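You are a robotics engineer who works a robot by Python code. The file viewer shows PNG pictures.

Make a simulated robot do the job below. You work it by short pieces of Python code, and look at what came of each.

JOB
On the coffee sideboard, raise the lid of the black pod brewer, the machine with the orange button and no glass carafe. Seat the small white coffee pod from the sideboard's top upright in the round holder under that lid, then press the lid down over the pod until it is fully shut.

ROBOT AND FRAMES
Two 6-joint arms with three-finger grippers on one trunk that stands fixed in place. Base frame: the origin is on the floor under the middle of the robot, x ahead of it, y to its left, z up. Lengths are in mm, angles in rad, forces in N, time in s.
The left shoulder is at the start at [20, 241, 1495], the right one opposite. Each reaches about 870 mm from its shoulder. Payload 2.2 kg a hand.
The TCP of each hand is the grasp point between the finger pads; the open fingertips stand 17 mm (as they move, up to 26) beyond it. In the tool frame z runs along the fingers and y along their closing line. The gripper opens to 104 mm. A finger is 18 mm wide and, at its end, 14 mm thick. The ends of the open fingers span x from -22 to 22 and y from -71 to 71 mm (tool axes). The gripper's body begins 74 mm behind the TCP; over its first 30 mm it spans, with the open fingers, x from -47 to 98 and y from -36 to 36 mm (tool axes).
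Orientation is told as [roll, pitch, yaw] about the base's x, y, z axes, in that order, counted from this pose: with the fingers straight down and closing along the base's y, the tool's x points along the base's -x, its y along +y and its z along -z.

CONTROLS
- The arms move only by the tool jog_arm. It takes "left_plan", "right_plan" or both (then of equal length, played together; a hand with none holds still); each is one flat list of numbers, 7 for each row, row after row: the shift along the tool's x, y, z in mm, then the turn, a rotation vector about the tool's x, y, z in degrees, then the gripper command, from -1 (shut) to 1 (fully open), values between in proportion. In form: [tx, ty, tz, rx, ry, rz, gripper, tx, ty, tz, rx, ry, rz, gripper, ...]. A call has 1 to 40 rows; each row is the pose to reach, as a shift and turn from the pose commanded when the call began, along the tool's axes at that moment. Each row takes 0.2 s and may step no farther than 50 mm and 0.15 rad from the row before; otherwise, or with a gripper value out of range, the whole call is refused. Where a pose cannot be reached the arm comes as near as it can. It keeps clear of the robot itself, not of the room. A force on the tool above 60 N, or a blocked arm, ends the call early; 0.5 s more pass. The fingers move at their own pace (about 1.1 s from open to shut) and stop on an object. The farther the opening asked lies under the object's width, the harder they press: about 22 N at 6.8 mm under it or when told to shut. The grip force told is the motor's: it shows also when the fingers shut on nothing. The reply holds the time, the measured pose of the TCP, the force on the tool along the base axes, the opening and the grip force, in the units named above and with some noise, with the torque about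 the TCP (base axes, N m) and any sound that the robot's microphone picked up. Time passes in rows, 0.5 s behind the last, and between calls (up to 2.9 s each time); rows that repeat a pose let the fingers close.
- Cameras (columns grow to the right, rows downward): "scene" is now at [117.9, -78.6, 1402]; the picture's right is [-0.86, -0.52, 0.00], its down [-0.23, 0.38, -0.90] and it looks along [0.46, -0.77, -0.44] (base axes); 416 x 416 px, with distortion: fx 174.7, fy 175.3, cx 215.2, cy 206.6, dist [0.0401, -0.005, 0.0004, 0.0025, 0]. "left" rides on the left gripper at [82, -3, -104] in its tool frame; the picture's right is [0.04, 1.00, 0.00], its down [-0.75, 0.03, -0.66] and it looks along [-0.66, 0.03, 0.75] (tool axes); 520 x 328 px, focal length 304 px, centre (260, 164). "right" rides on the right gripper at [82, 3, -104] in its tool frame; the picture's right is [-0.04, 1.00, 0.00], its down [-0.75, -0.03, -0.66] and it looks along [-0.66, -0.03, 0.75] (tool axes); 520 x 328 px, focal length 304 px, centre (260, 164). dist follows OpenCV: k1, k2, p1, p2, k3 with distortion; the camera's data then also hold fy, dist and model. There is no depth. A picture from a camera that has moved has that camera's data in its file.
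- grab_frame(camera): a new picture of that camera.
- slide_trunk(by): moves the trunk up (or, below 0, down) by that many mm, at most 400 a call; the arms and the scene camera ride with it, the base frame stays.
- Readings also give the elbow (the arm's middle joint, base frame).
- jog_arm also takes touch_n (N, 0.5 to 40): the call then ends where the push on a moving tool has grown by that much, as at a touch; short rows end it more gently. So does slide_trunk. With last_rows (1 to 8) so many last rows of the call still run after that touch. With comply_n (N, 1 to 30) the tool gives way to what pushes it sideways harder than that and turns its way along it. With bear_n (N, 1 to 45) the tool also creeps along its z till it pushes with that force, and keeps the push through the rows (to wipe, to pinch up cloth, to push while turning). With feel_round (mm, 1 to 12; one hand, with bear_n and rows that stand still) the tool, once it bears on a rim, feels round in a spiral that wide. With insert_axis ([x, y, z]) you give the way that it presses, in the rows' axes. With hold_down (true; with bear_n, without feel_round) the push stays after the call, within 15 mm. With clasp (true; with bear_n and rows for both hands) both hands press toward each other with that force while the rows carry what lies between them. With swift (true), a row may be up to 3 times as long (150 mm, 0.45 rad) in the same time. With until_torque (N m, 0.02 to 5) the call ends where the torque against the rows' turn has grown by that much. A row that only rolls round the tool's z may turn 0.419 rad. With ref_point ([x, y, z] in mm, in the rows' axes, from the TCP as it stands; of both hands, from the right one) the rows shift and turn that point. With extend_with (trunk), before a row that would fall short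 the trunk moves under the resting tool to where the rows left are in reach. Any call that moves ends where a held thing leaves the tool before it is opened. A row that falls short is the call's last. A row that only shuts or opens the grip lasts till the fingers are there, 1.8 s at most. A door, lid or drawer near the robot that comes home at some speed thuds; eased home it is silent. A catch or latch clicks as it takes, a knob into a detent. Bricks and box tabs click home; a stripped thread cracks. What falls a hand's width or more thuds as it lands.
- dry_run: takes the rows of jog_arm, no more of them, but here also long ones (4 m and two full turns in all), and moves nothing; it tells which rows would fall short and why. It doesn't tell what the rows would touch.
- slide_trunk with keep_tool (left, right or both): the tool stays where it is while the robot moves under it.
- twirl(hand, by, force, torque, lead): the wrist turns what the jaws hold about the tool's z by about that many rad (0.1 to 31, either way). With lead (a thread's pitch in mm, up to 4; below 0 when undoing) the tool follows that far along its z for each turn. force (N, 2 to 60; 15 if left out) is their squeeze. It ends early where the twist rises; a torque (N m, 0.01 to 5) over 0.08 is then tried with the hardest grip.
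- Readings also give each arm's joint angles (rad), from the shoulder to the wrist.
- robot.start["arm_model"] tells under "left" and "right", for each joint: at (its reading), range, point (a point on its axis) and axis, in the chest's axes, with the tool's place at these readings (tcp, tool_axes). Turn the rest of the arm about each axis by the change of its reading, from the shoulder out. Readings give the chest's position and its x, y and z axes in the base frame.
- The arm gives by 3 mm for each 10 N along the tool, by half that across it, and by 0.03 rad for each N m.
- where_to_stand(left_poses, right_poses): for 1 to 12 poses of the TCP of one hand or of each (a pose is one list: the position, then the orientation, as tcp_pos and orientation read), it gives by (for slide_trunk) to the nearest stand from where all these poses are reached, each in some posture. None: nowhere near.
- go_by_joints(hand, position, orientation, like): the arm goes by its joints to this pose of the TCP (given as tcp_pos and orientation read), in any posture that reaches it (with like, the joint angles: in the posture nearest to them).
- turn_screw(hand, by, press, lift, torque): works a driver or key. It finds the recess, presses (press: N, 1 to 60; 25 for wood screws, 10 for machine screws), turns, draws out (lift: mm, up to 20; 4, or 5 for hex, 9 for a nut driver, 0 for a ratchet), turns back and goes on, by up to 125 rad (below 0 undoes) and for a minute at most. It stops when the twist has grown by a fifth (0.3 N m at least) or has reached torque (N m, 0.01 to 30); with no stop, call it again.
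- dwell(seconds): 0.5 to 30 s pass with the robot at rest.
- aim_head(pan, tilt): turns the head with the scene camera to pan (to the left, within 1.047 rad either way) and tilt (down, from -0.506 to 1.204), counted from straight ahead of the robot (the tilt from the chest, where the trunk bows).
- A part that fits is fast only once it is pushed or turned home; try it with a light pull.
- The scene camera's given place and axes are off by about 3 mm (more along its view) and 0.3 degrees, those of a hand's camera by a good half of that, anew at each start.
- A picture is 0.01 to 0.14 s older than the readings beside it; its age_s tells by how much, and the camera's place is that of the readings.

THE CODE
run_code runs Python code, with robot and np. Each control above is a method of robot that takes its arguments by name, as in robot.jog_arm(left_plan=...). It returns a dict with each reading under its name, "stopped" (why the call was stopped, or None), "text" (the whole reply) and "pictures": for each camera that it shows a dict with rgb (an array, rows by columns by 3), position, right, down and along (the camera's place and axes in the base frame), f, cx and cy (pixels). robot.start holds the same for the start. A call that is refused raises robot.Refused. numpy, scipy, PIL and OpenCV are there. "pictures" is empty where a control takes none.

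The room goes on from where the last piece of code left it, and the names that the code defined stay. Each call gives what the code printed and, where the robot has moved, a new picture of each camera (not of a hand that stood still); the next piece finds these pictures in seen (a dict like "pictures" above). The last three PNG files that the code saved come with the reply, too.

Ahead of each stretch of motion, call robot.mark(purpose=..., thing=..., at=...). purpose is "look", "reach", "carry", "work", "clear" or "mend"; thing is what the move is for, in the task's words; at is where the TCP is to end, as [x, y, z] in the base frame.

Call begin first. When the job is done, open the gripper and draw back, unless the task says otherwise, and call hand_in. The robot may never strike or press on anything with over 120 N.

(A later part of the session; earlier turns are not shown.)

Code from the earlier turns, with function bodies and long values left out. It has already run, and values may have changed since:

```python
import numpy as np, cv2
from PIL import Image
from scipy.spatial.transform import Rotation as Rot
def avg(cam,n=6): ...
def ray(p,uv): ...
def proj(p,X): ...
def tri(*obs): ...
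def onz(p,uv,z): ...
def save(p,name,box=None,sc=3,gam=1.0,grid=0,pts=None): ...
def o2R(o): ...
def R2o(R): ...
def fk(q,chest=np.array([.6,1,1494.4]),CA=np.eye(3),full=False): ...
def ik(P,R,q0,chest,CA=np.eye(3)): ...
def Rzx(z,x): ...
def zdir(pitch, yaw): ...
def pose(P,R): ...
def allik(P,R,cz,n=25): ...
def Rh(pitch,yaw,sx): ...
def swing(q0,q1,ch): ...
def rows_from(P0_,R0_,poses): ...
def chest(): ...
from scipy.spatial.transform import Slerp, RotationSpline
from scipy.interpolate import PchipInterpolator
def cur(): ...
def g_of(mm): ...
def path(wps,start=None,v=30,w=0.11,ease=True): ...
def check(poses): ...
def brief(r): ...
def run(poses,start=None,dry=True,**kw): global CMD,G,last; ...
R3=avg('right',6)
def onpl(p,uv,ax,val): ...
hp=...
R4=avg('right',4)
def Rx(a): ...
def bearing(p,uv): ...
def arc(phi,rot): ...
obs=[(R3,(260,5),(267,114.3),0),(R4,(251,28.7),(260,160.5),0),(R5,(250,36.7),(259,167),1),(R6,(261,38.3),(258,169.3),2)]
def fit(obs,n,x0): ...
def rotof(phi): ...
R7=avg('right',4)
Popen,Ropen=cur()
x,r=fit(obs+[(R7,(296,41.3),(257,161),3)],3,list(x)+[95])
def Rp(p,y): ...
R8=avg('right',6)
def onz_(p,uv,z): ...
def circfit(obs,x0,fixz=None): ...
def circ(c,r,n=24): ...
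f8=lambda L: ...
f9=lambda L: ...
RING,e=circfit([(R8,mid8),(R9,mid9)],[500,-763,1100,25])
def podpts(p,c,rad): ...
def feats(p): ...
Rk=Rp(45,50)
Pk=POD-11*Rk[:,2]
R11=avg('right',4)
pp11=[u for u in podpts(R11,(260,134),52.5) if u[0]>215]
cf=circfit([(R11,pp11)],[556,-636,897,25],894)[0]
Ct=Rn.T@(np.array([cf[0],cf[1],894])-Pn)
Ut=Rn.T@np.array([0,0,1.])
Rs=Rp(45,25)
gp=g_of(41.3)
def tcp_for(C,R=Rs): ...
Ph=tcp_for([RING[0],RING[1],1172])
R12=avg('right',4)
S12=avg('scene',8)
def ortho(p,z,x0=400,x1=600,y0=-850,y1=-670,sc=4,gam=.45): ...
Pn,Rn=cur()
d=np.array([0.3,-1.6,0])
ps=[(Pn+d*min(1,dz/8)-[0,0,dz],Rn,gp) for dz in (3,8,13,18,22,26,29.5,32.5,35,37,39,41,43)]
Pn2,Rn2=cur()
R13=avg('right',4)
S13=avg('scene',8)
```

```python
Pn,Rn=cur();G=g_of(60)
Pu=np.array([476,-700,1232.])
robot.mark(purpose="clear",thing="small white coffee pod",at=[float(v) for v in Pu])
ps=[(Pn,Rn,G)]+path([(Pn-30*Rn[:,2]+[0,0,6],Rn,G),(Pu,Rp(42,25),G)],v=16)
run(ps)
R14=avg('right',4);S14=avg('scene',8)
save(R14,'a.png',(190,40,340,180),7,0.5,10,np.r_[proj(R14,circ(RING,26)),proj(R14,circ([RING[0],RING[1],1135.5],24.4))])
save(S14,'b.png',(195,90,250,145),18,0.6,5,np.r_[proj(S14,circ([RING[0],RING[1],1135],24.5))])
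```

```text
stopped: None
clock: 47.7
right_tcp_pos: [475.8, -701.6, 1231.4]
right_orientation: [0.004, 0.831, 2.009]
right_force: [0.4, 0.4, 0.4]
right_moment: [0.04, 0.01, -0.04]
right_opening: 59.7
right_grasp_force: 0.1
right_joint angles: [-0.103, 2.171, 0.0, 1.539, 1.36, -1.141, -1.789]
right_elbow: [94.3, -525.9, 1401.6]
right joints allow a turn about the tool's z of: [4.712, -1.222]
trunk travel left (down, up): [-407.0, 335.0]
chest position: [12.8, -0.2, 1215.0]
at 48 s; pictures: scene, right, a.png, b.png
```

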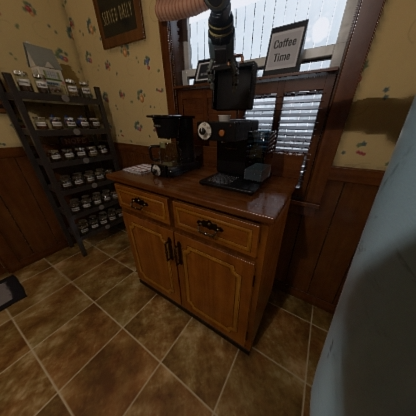

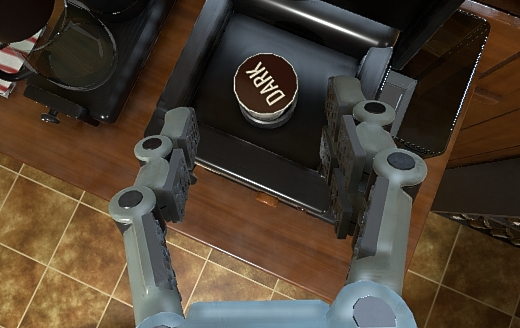

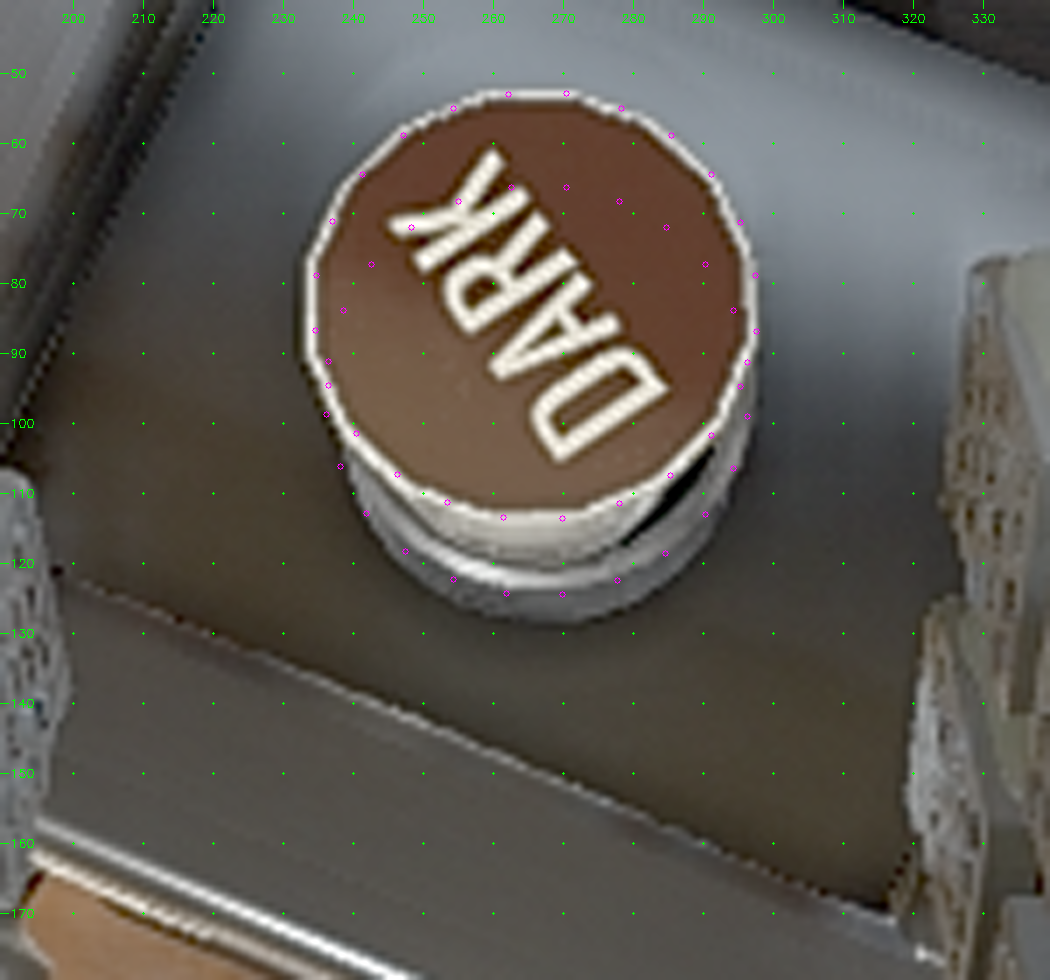

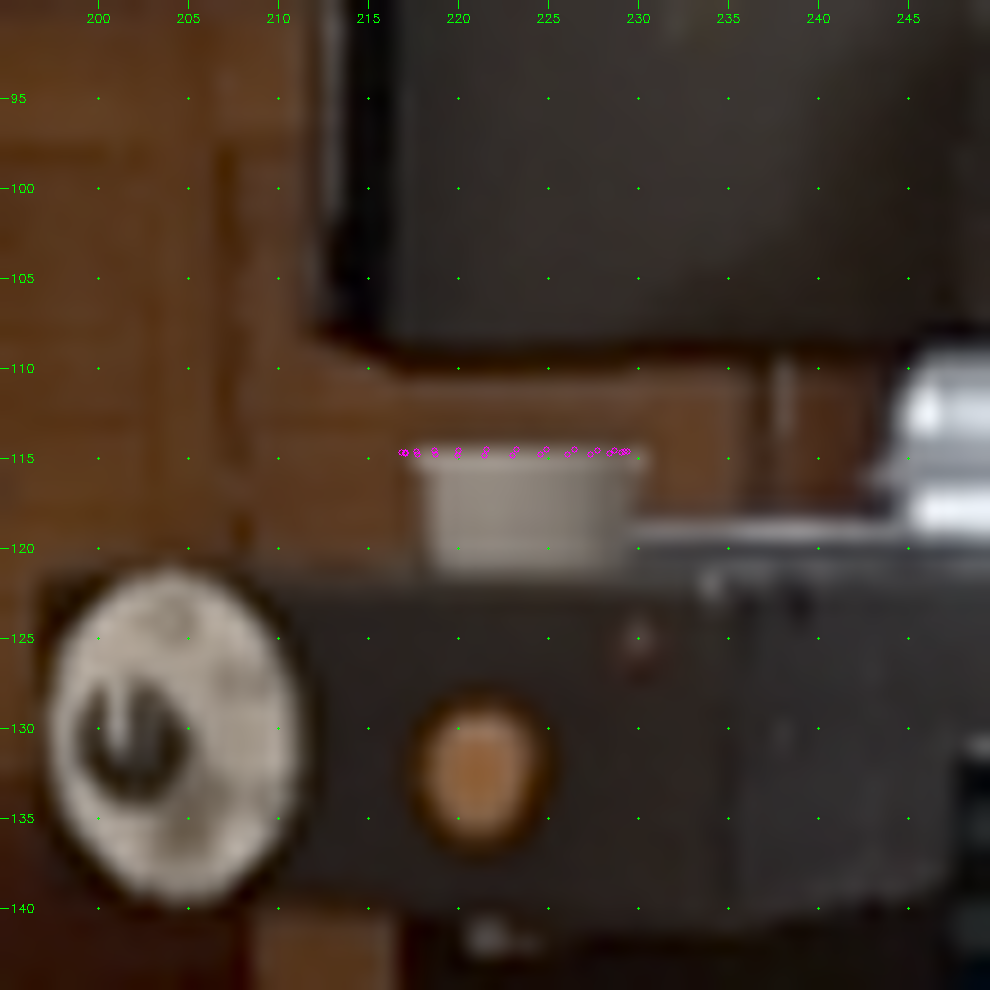

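```python
HG=np.array([500,-833.5,1149.6]);H0=np.array([500.5,-661.0,1135.0]);DB=11
Pc1,Rc1=arc(95.3,48)
print(Pc1,Popen)
robot.mark(purpose="reach",thing="lid of the black pod brewer",at=[float(v) for v in Pc1])
last=robot.slide_trunk(by=75)
Rm=Slerp([0,1],Rot.from_matrix([cur()[1],Rc1]))(0.6).as_matrix()
run(path([((476,-750,1350),Rm,g_of(36)),(Pc1-38*Rc1[:,2],Rc1,g_of(24))],v=18,w=0.14))
R15=avg('right',4)
x2,r=fit(obs+[(R7,(296,41.3),(257,161),3)],3,x)
save(R15,'a.png',(160,0,390,180),5,0.55,10,proj(R15,HG+(hp+[0,0.5,1]-HG)@Rx(95.3).T))
```

```text
[ 495.85 -828.9  1330.67] [ 497.  -827.3 1330.5]
stopped: None
clock: 53.4
right_tcp_pos: [479.0, -809.2, 1360.6]
right_orientation: [-0.691, -0.347, 0.271]
right_force: [0.2, 1.0, -0.4]
right_moment: [0.02, 0.0, 0.0]
right_opening: 24.8
right_grasp_force: 0.1
right_joint angles: [-0.344, 2.217, 0.0, 0.89, 1.976, -0.946, -0.578]
right_elbow: [129.0, -515.6, 1471.4]
right joints allow a turn about the tool's z of: [3.491, -2.443]
trunk travel left (down, up): [-482.0, 260.0]
chest position: [6.6, -0.6, 1288.3]
at 53 s; pictures: scene, right, left, a.png
```

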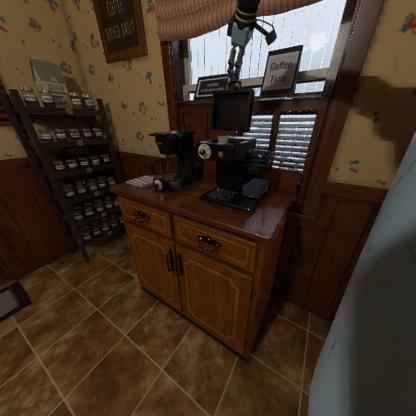

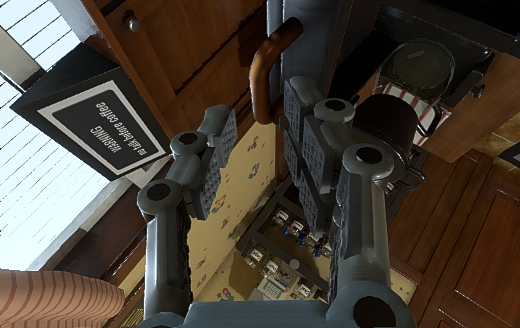

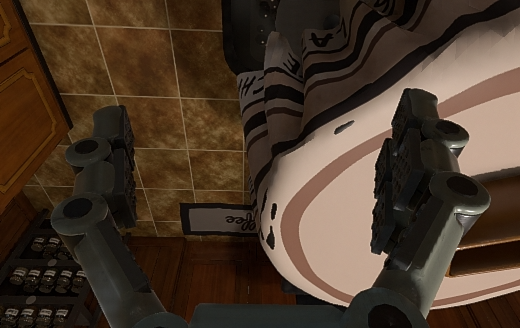

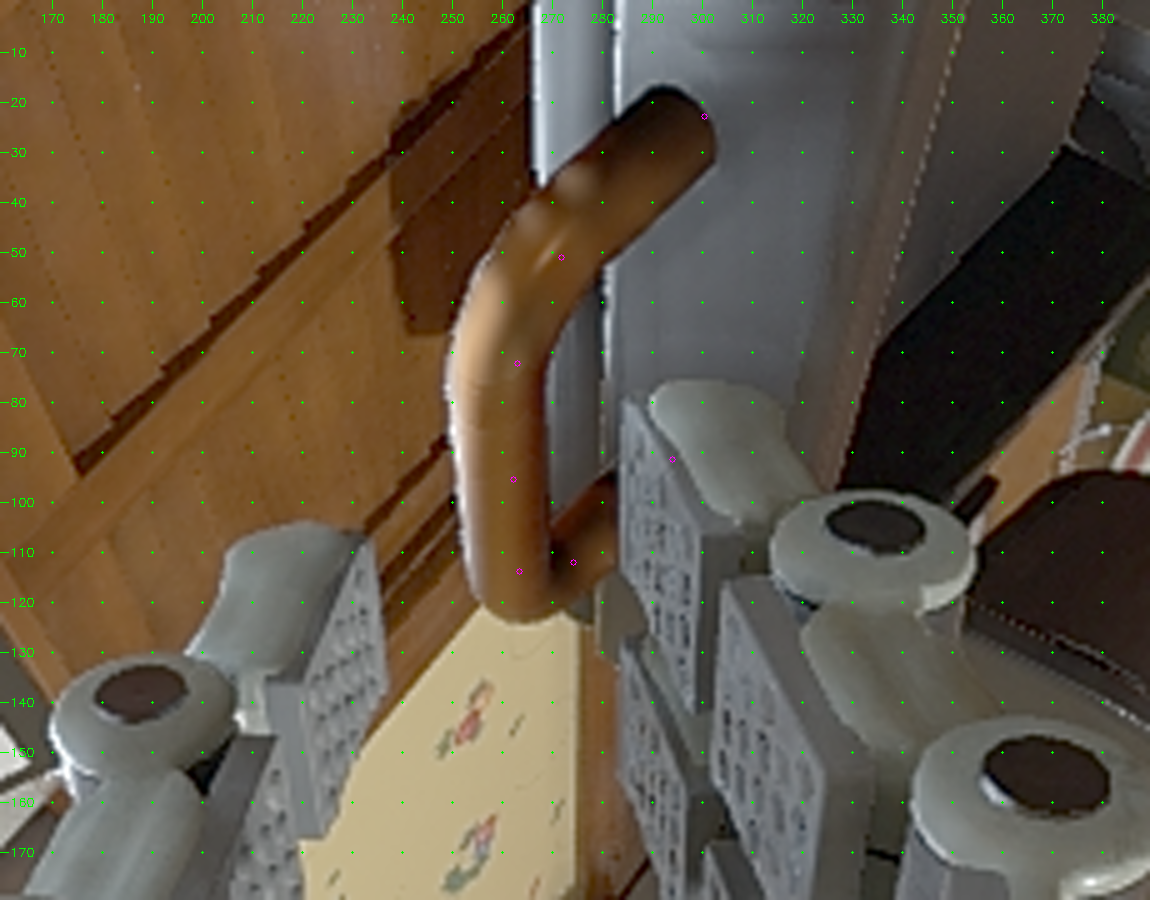

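```python
Pc1,Rc1=arc(95.6,48)
robot.mark(purpose="reach",thing="lid of the black pod brewer",at=[float(v) for v in Pc1])
run(path([(Pc1,Rc1,g_of(24))],start=CMD,v=11)+[(Pc1,Rc1,-1)],start=CMD)
if last['stopped'] is None and 7<last['right_opening']<17:
    def rotof(phi): return float(PchipInterpolator([-5,0,12,52,80,96],[1,5,14,39,47,48])(phi))
    u=np.arange(1,18)/17;u=.4*u+.6*(3*u**2-2*u**3)
    ps=[(*arc(a,rotof(a)),-1) for a in 95.6+(10-95.6)*u]
    robot.mark(purpose="work",thing="lid of the black pod brewer",at=[float(v) for v in arc(0,5)[0]])
    run(ps,start=CMD)
R16=avg('right',4);S16=avg('scene',8)
save(R16,'a.png',(160,0,420,180),4,0.5,10,proj(R16,HG+(hp+[0,0.5,1]-HG)@Rx(10).T))
save(S16,'b.png',(180,90,280,190),9,0.5,10)
print(CMD[0])
```

```text
stopped: None
clock: 55.5
right_tcp_pos: [494.9, -827.8, 1330.4]
right_orientation: [-0.687, -0.341, 0.28]
right_force: [-1.8, 4.0, -0.4]
right_moment: [0.12, 0.2, 0.33]
right_opening: 11.9
right_grasp_force: 21.5
right_joint angles: [-0.52, 2.227, 0.0, 0.74, 2.154, -0.89, -0.7]
right_elbow: [161.7, -512.5, 1450.9]
right joints allow a turn about the tool's z of: [3.665, -2.269]
trunk travel left (down, up): [-482.0, 260.0]
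chest position: [7.1, 0.5, 1289.3]
stopped: None
clock: 59.3
right_tcp_pos: [495.6, -651.9, 1167.6]
right_orientation: [-1.287, -0.126, 0.418]
right_force: [-2.6, -4.6, 0.8]
right_moment: [0.0, 0.19, -0.09]
right_opening: 9.3
right_grasp_force: 21.8
right_joint angles: [-0.599, 2.218, 0.0, 1.848, 0.553, -1.271, 0.862]
right_elbow: [174.0, -517.7, 1440.7]
right joints allow a turn about the tool's z of: [2.094, -3.84]
trunk travel left (down, up): [-482.0, 260.0]
chest position: [5.8, -0.3, 1289.0]
[ 495.85 -651.58 1168.19]
at 59 s; pictures: scene, right, a.png, b.png
```

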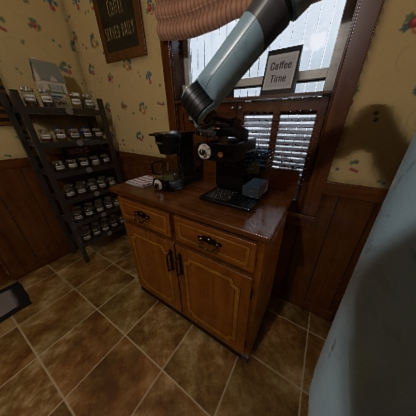

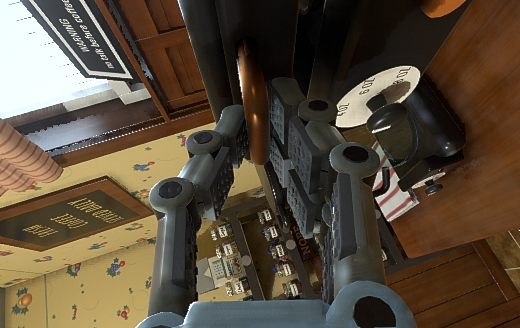

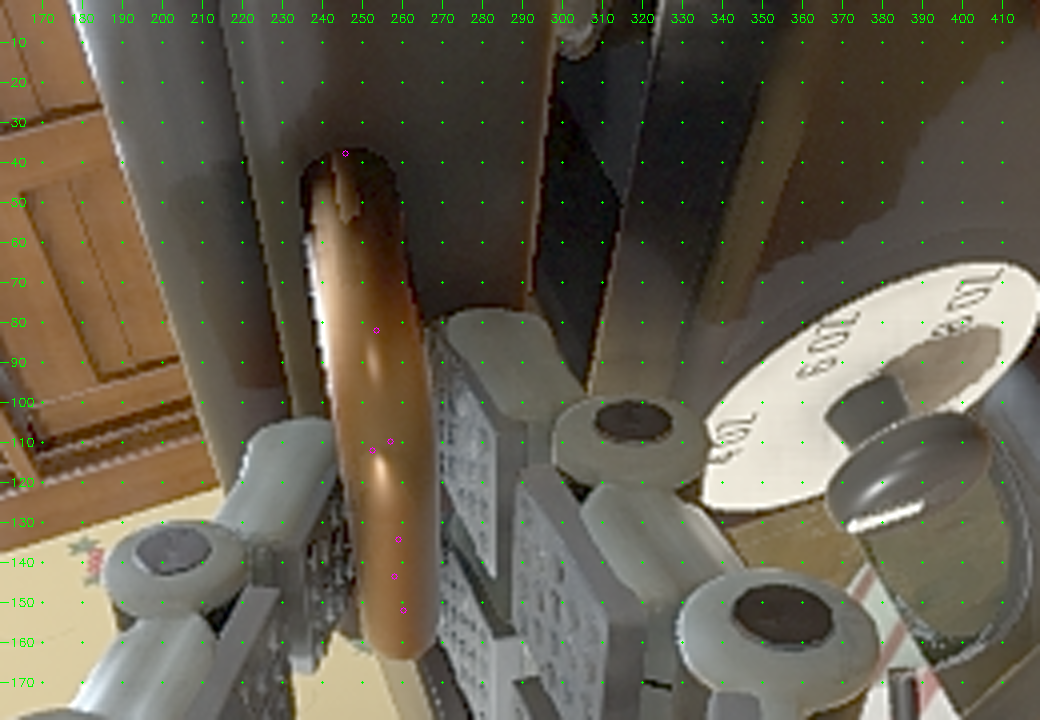

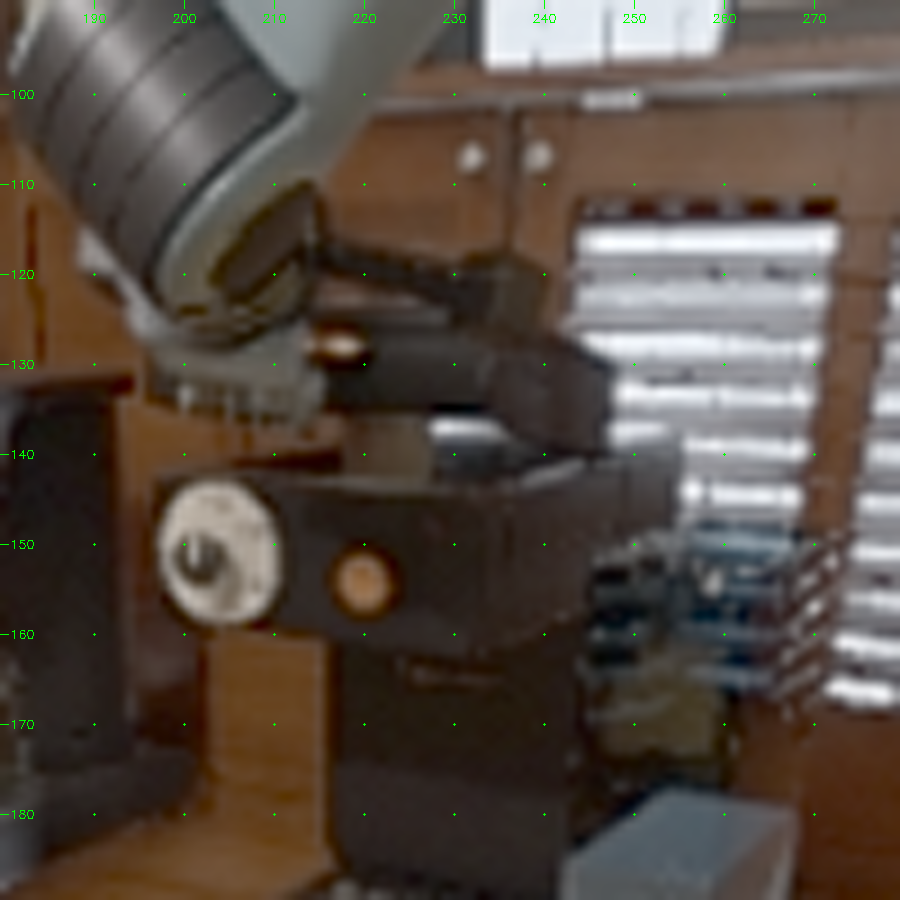

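```python
ps=[]
for a in (8.8,7.3,5.8,4.4,3.2,2.2,1.3,0.6,0,-0.5,-1,-1.4,-1.8,-2.2):
    P,R=arc(a,float(np.interp(a,[0,10],[3,12.5])));ps.append((P+[0,-0.8,0],R,-1))
robot.mark(purpose="work",thing="lid of the black pod brewer",at=[float(v) for v in arc(0,3)[0]])
run(ps,start=CMD,touch_n=20)
R17=avg('right',4);S17=avg('scene',8)
save(R17,'a.png',(130,0,390,220),4,0.5,10,proj(R17,hp))
save(S17,'b.png',(210,110,265,160),18,0.45,5)
save(R4,'c.png',(130,0,390,220),4,0.5,10,proj(R4,hp))
```

```text
stopped: None
clock: 62.3
right_tcp_pos: [494.9, -651.5, 1134.7]
right_orientation: [-1.445, -0.062, 0.432]
right_force: [-1.0, -4.3, 7.4]
right_moment: [-0.06, 0.15, -0.04]
right_opening: 9.3
right_grasp_force: 21.3
right_joint angles: [-0.831, 2.316, 0.0, 1.803, 0.457, -1.398, 1.051]
right_elbow: [223.1, -493.2, 1417.9]
right joints allow a turn about the tool's z of: [1.92, -4.014]
trunk travel left (down, up): [-482.0, 260.0]
chest position: [5.6, -0.9, 1289.1]
at 62 s; pictures: scene, right, a.png, b.png, c.png
```

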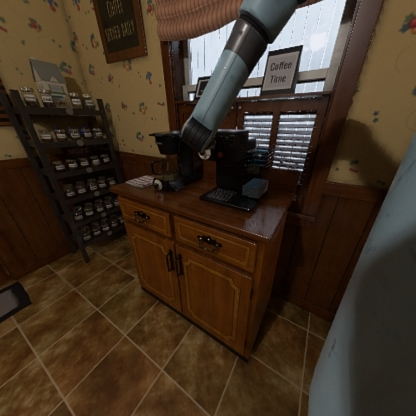

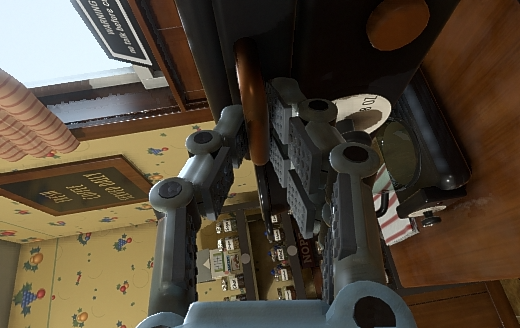

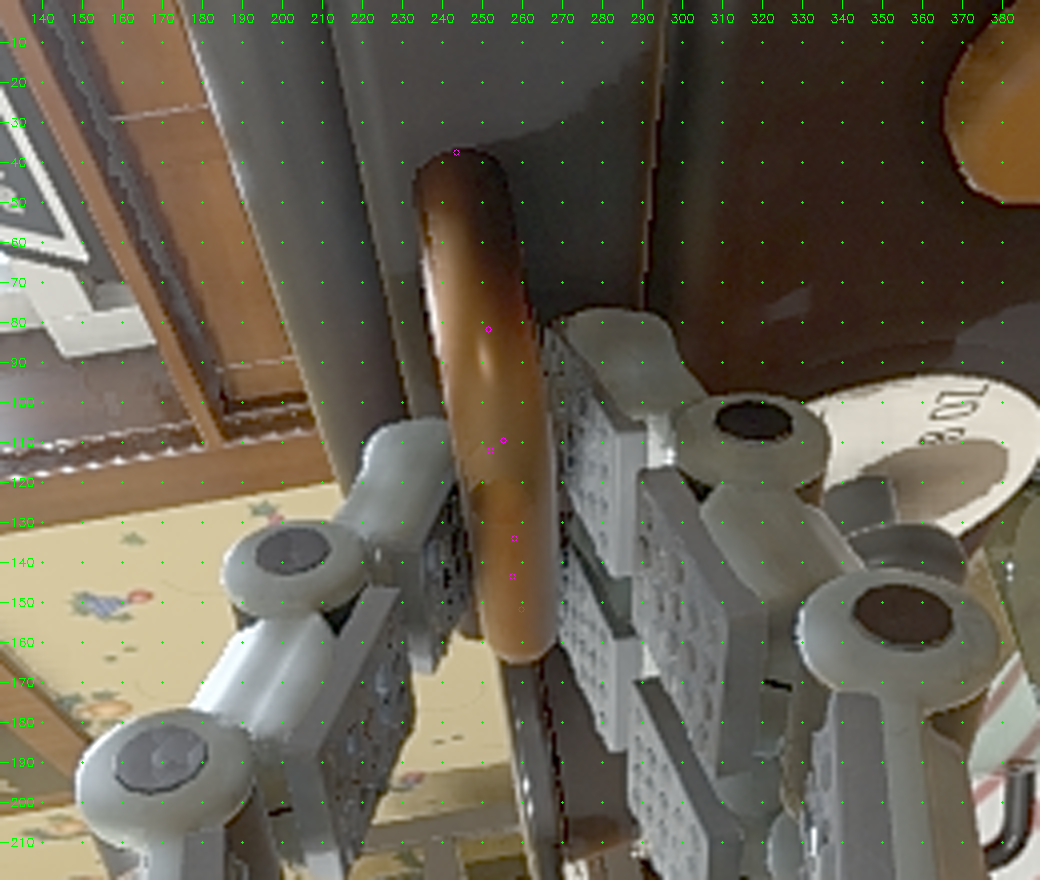

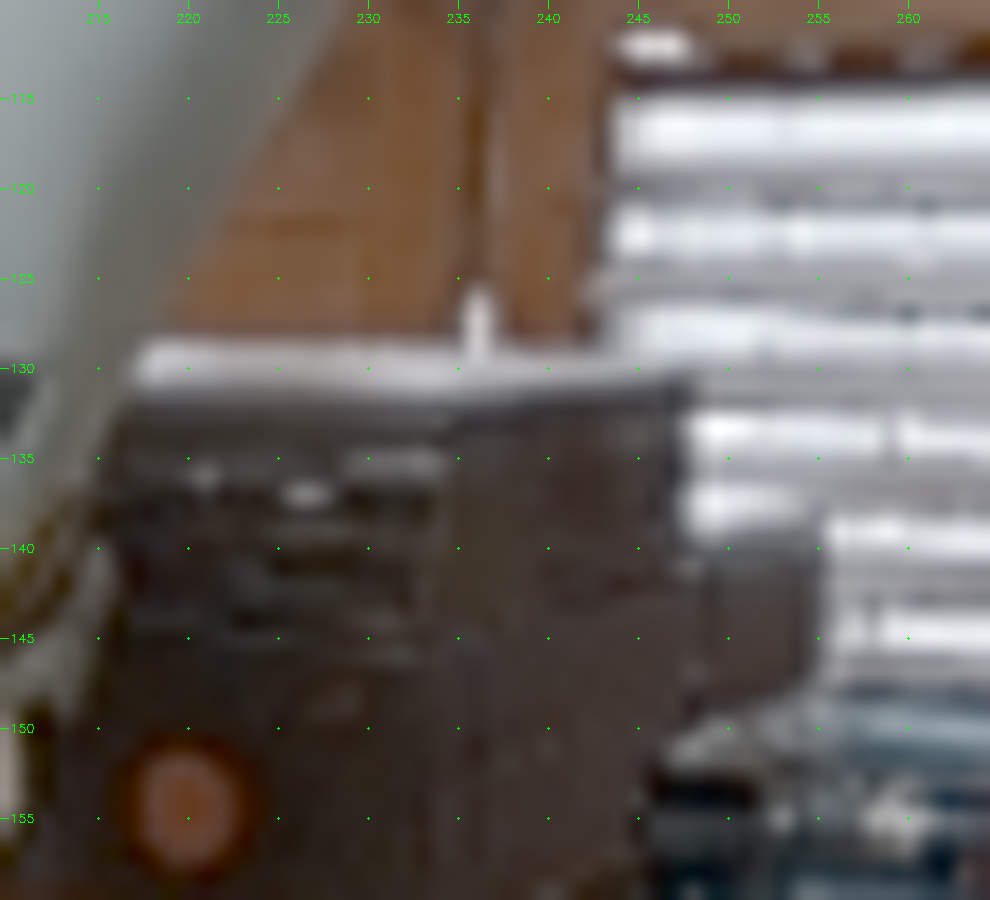

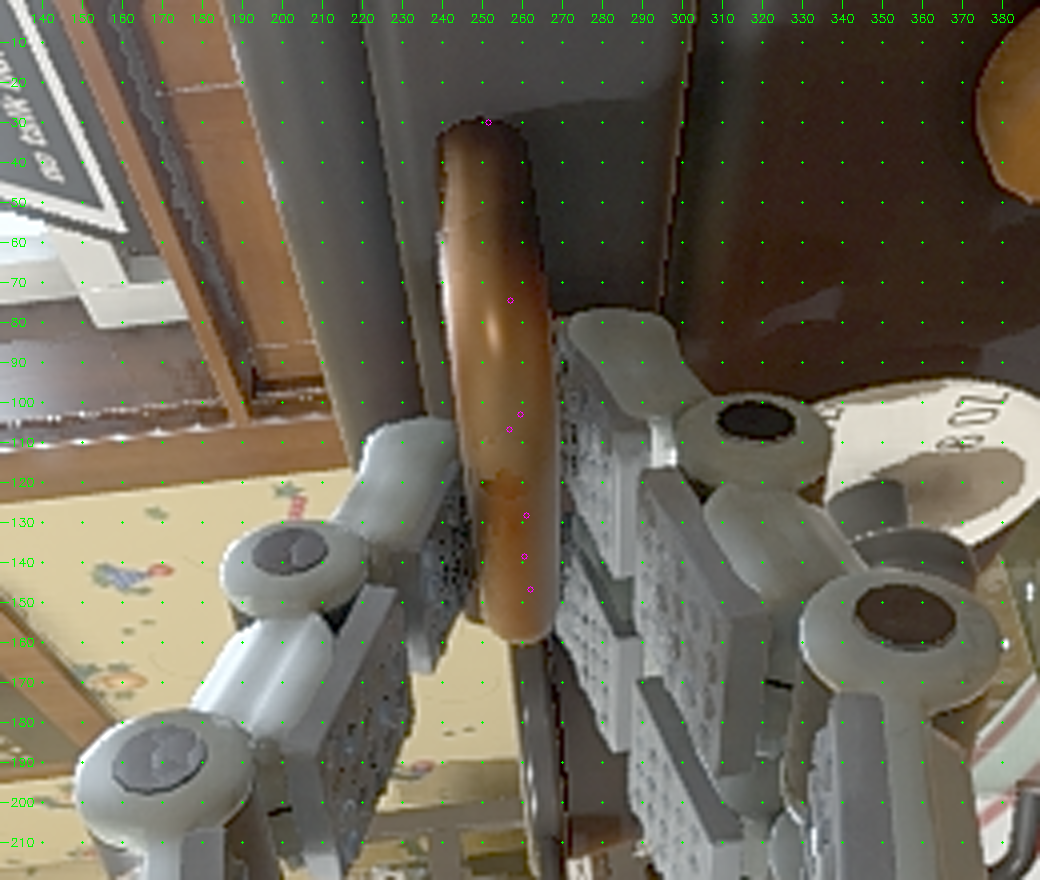

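```python
Pn,Rn=cur();G=g_of(26)
Pe=Pn-62*Rn[:,2]
robot.mark(purpose="clear",thing="lid of the black pod brewer",at=[float(v) for v in Pn-130*Rn[:,2]])
Pe=Pn-130*Rn[:,2]+[-15,0,0]
ps=[(Pn-[0,0,2],Rn,G)]*3+path([(Pn-30*Rn[:,2],Rn,g_of(34)),(Pe,Rh(10,22,-1),1.0)],v=20)
run(ps,start=CMD)
R18=avg('right',6);S18=avg('scene',10)
seam=[[xx,-690,zz] for xx in (480,510,540,570) for zz in (1112.5,1143.8)]
save(R18,'a.png',(150,0,370,140),5,0.5,10,proj(R18,np.r_[hp,seam]))
save(S18,'b.png',(130,100,290,240),6,0.55,20,proj(S18,[[462.3,-678.3,1079.5],[416.4,-692,1155],[415,-830,1155],[574.9,-690.5,875]]))
save(R3,'c.png',(190,0,390,140),5,0.5,10,proj(R3,np.r_[hp,seam]))
```

```text
stopped: None
clock: 65.2
right_tcp_pos: [424.3, -533.5, 1152.9]
right_orientation: [-1.408, -0.068, 0.381]
right_force: [-0.1, -0.6, 0.5]
right_moment: [0.0, 0.03, 0.0]
right_opening: 103.9
right_grasp_force: 0.1
right_joint angles: [-0.731, 2.536, 0.0, 2.224, 0.735, -1.651, 1.281]
right_elbow: [241.9, -437.7, 1473.2]
right joints allow a turn about the tool's z of: [1.571, -4.189]
trunk travel left (down, up): [-482.0, 260.0]
chest position: [6.1, -0.8, 1288.7]
at 65 s; pictures: scene, right, a.png, b.png, c.png
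```

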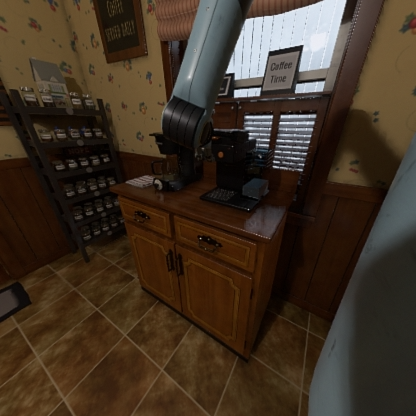

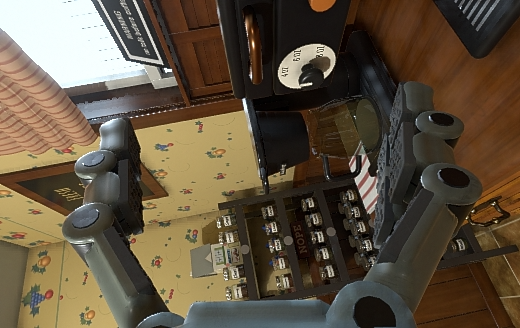

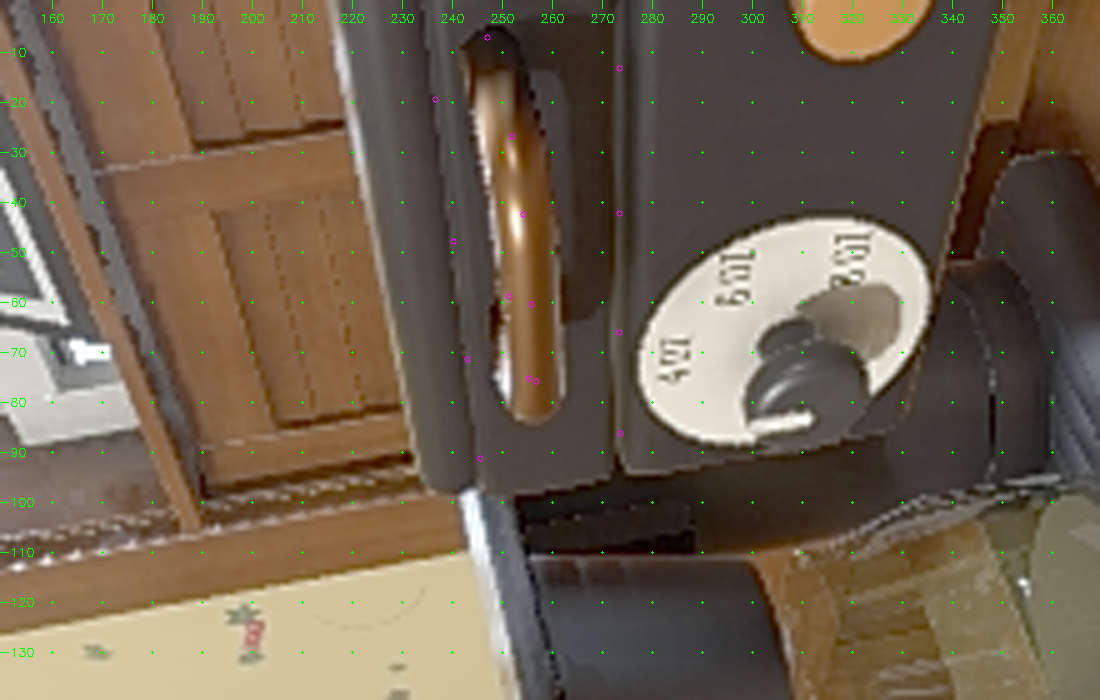

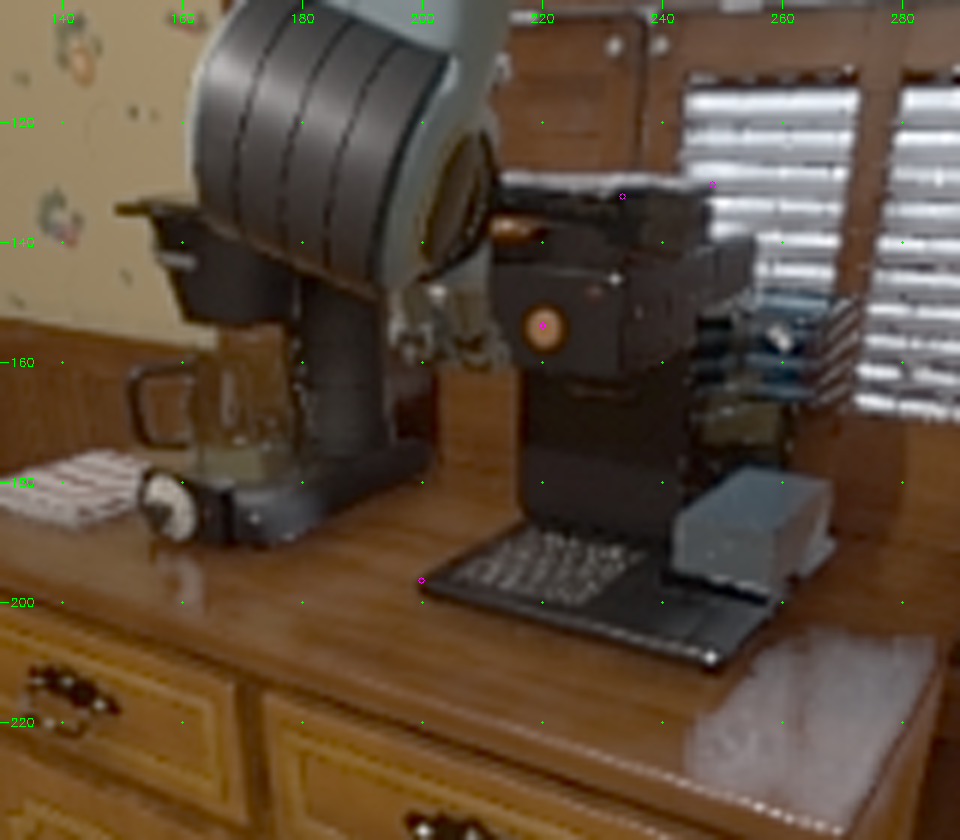

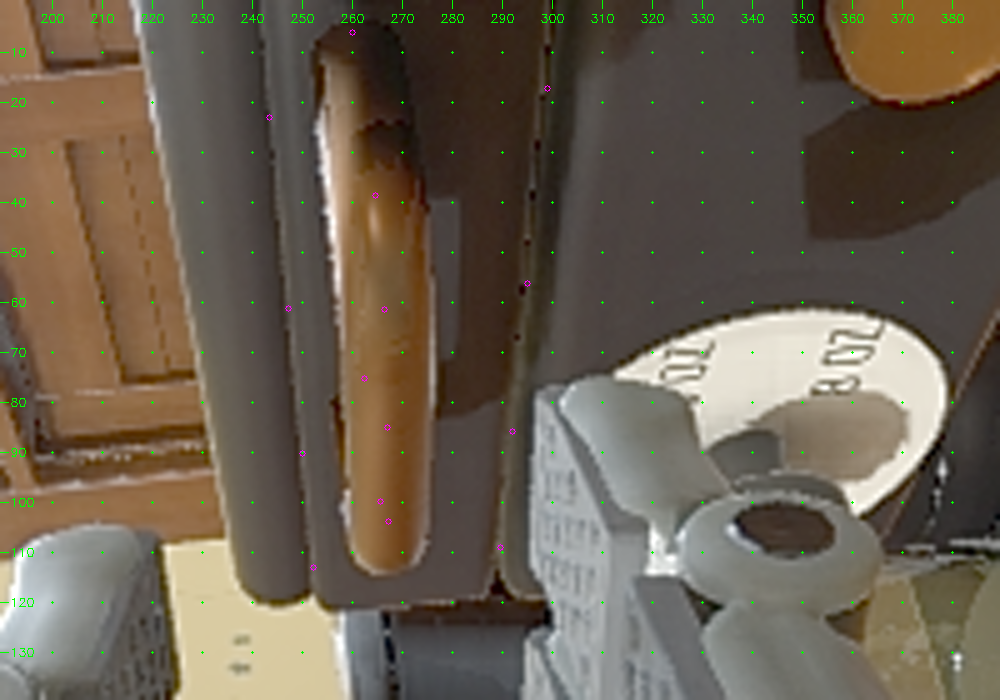

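Request:
hand_in()

```text
Handed in.
```

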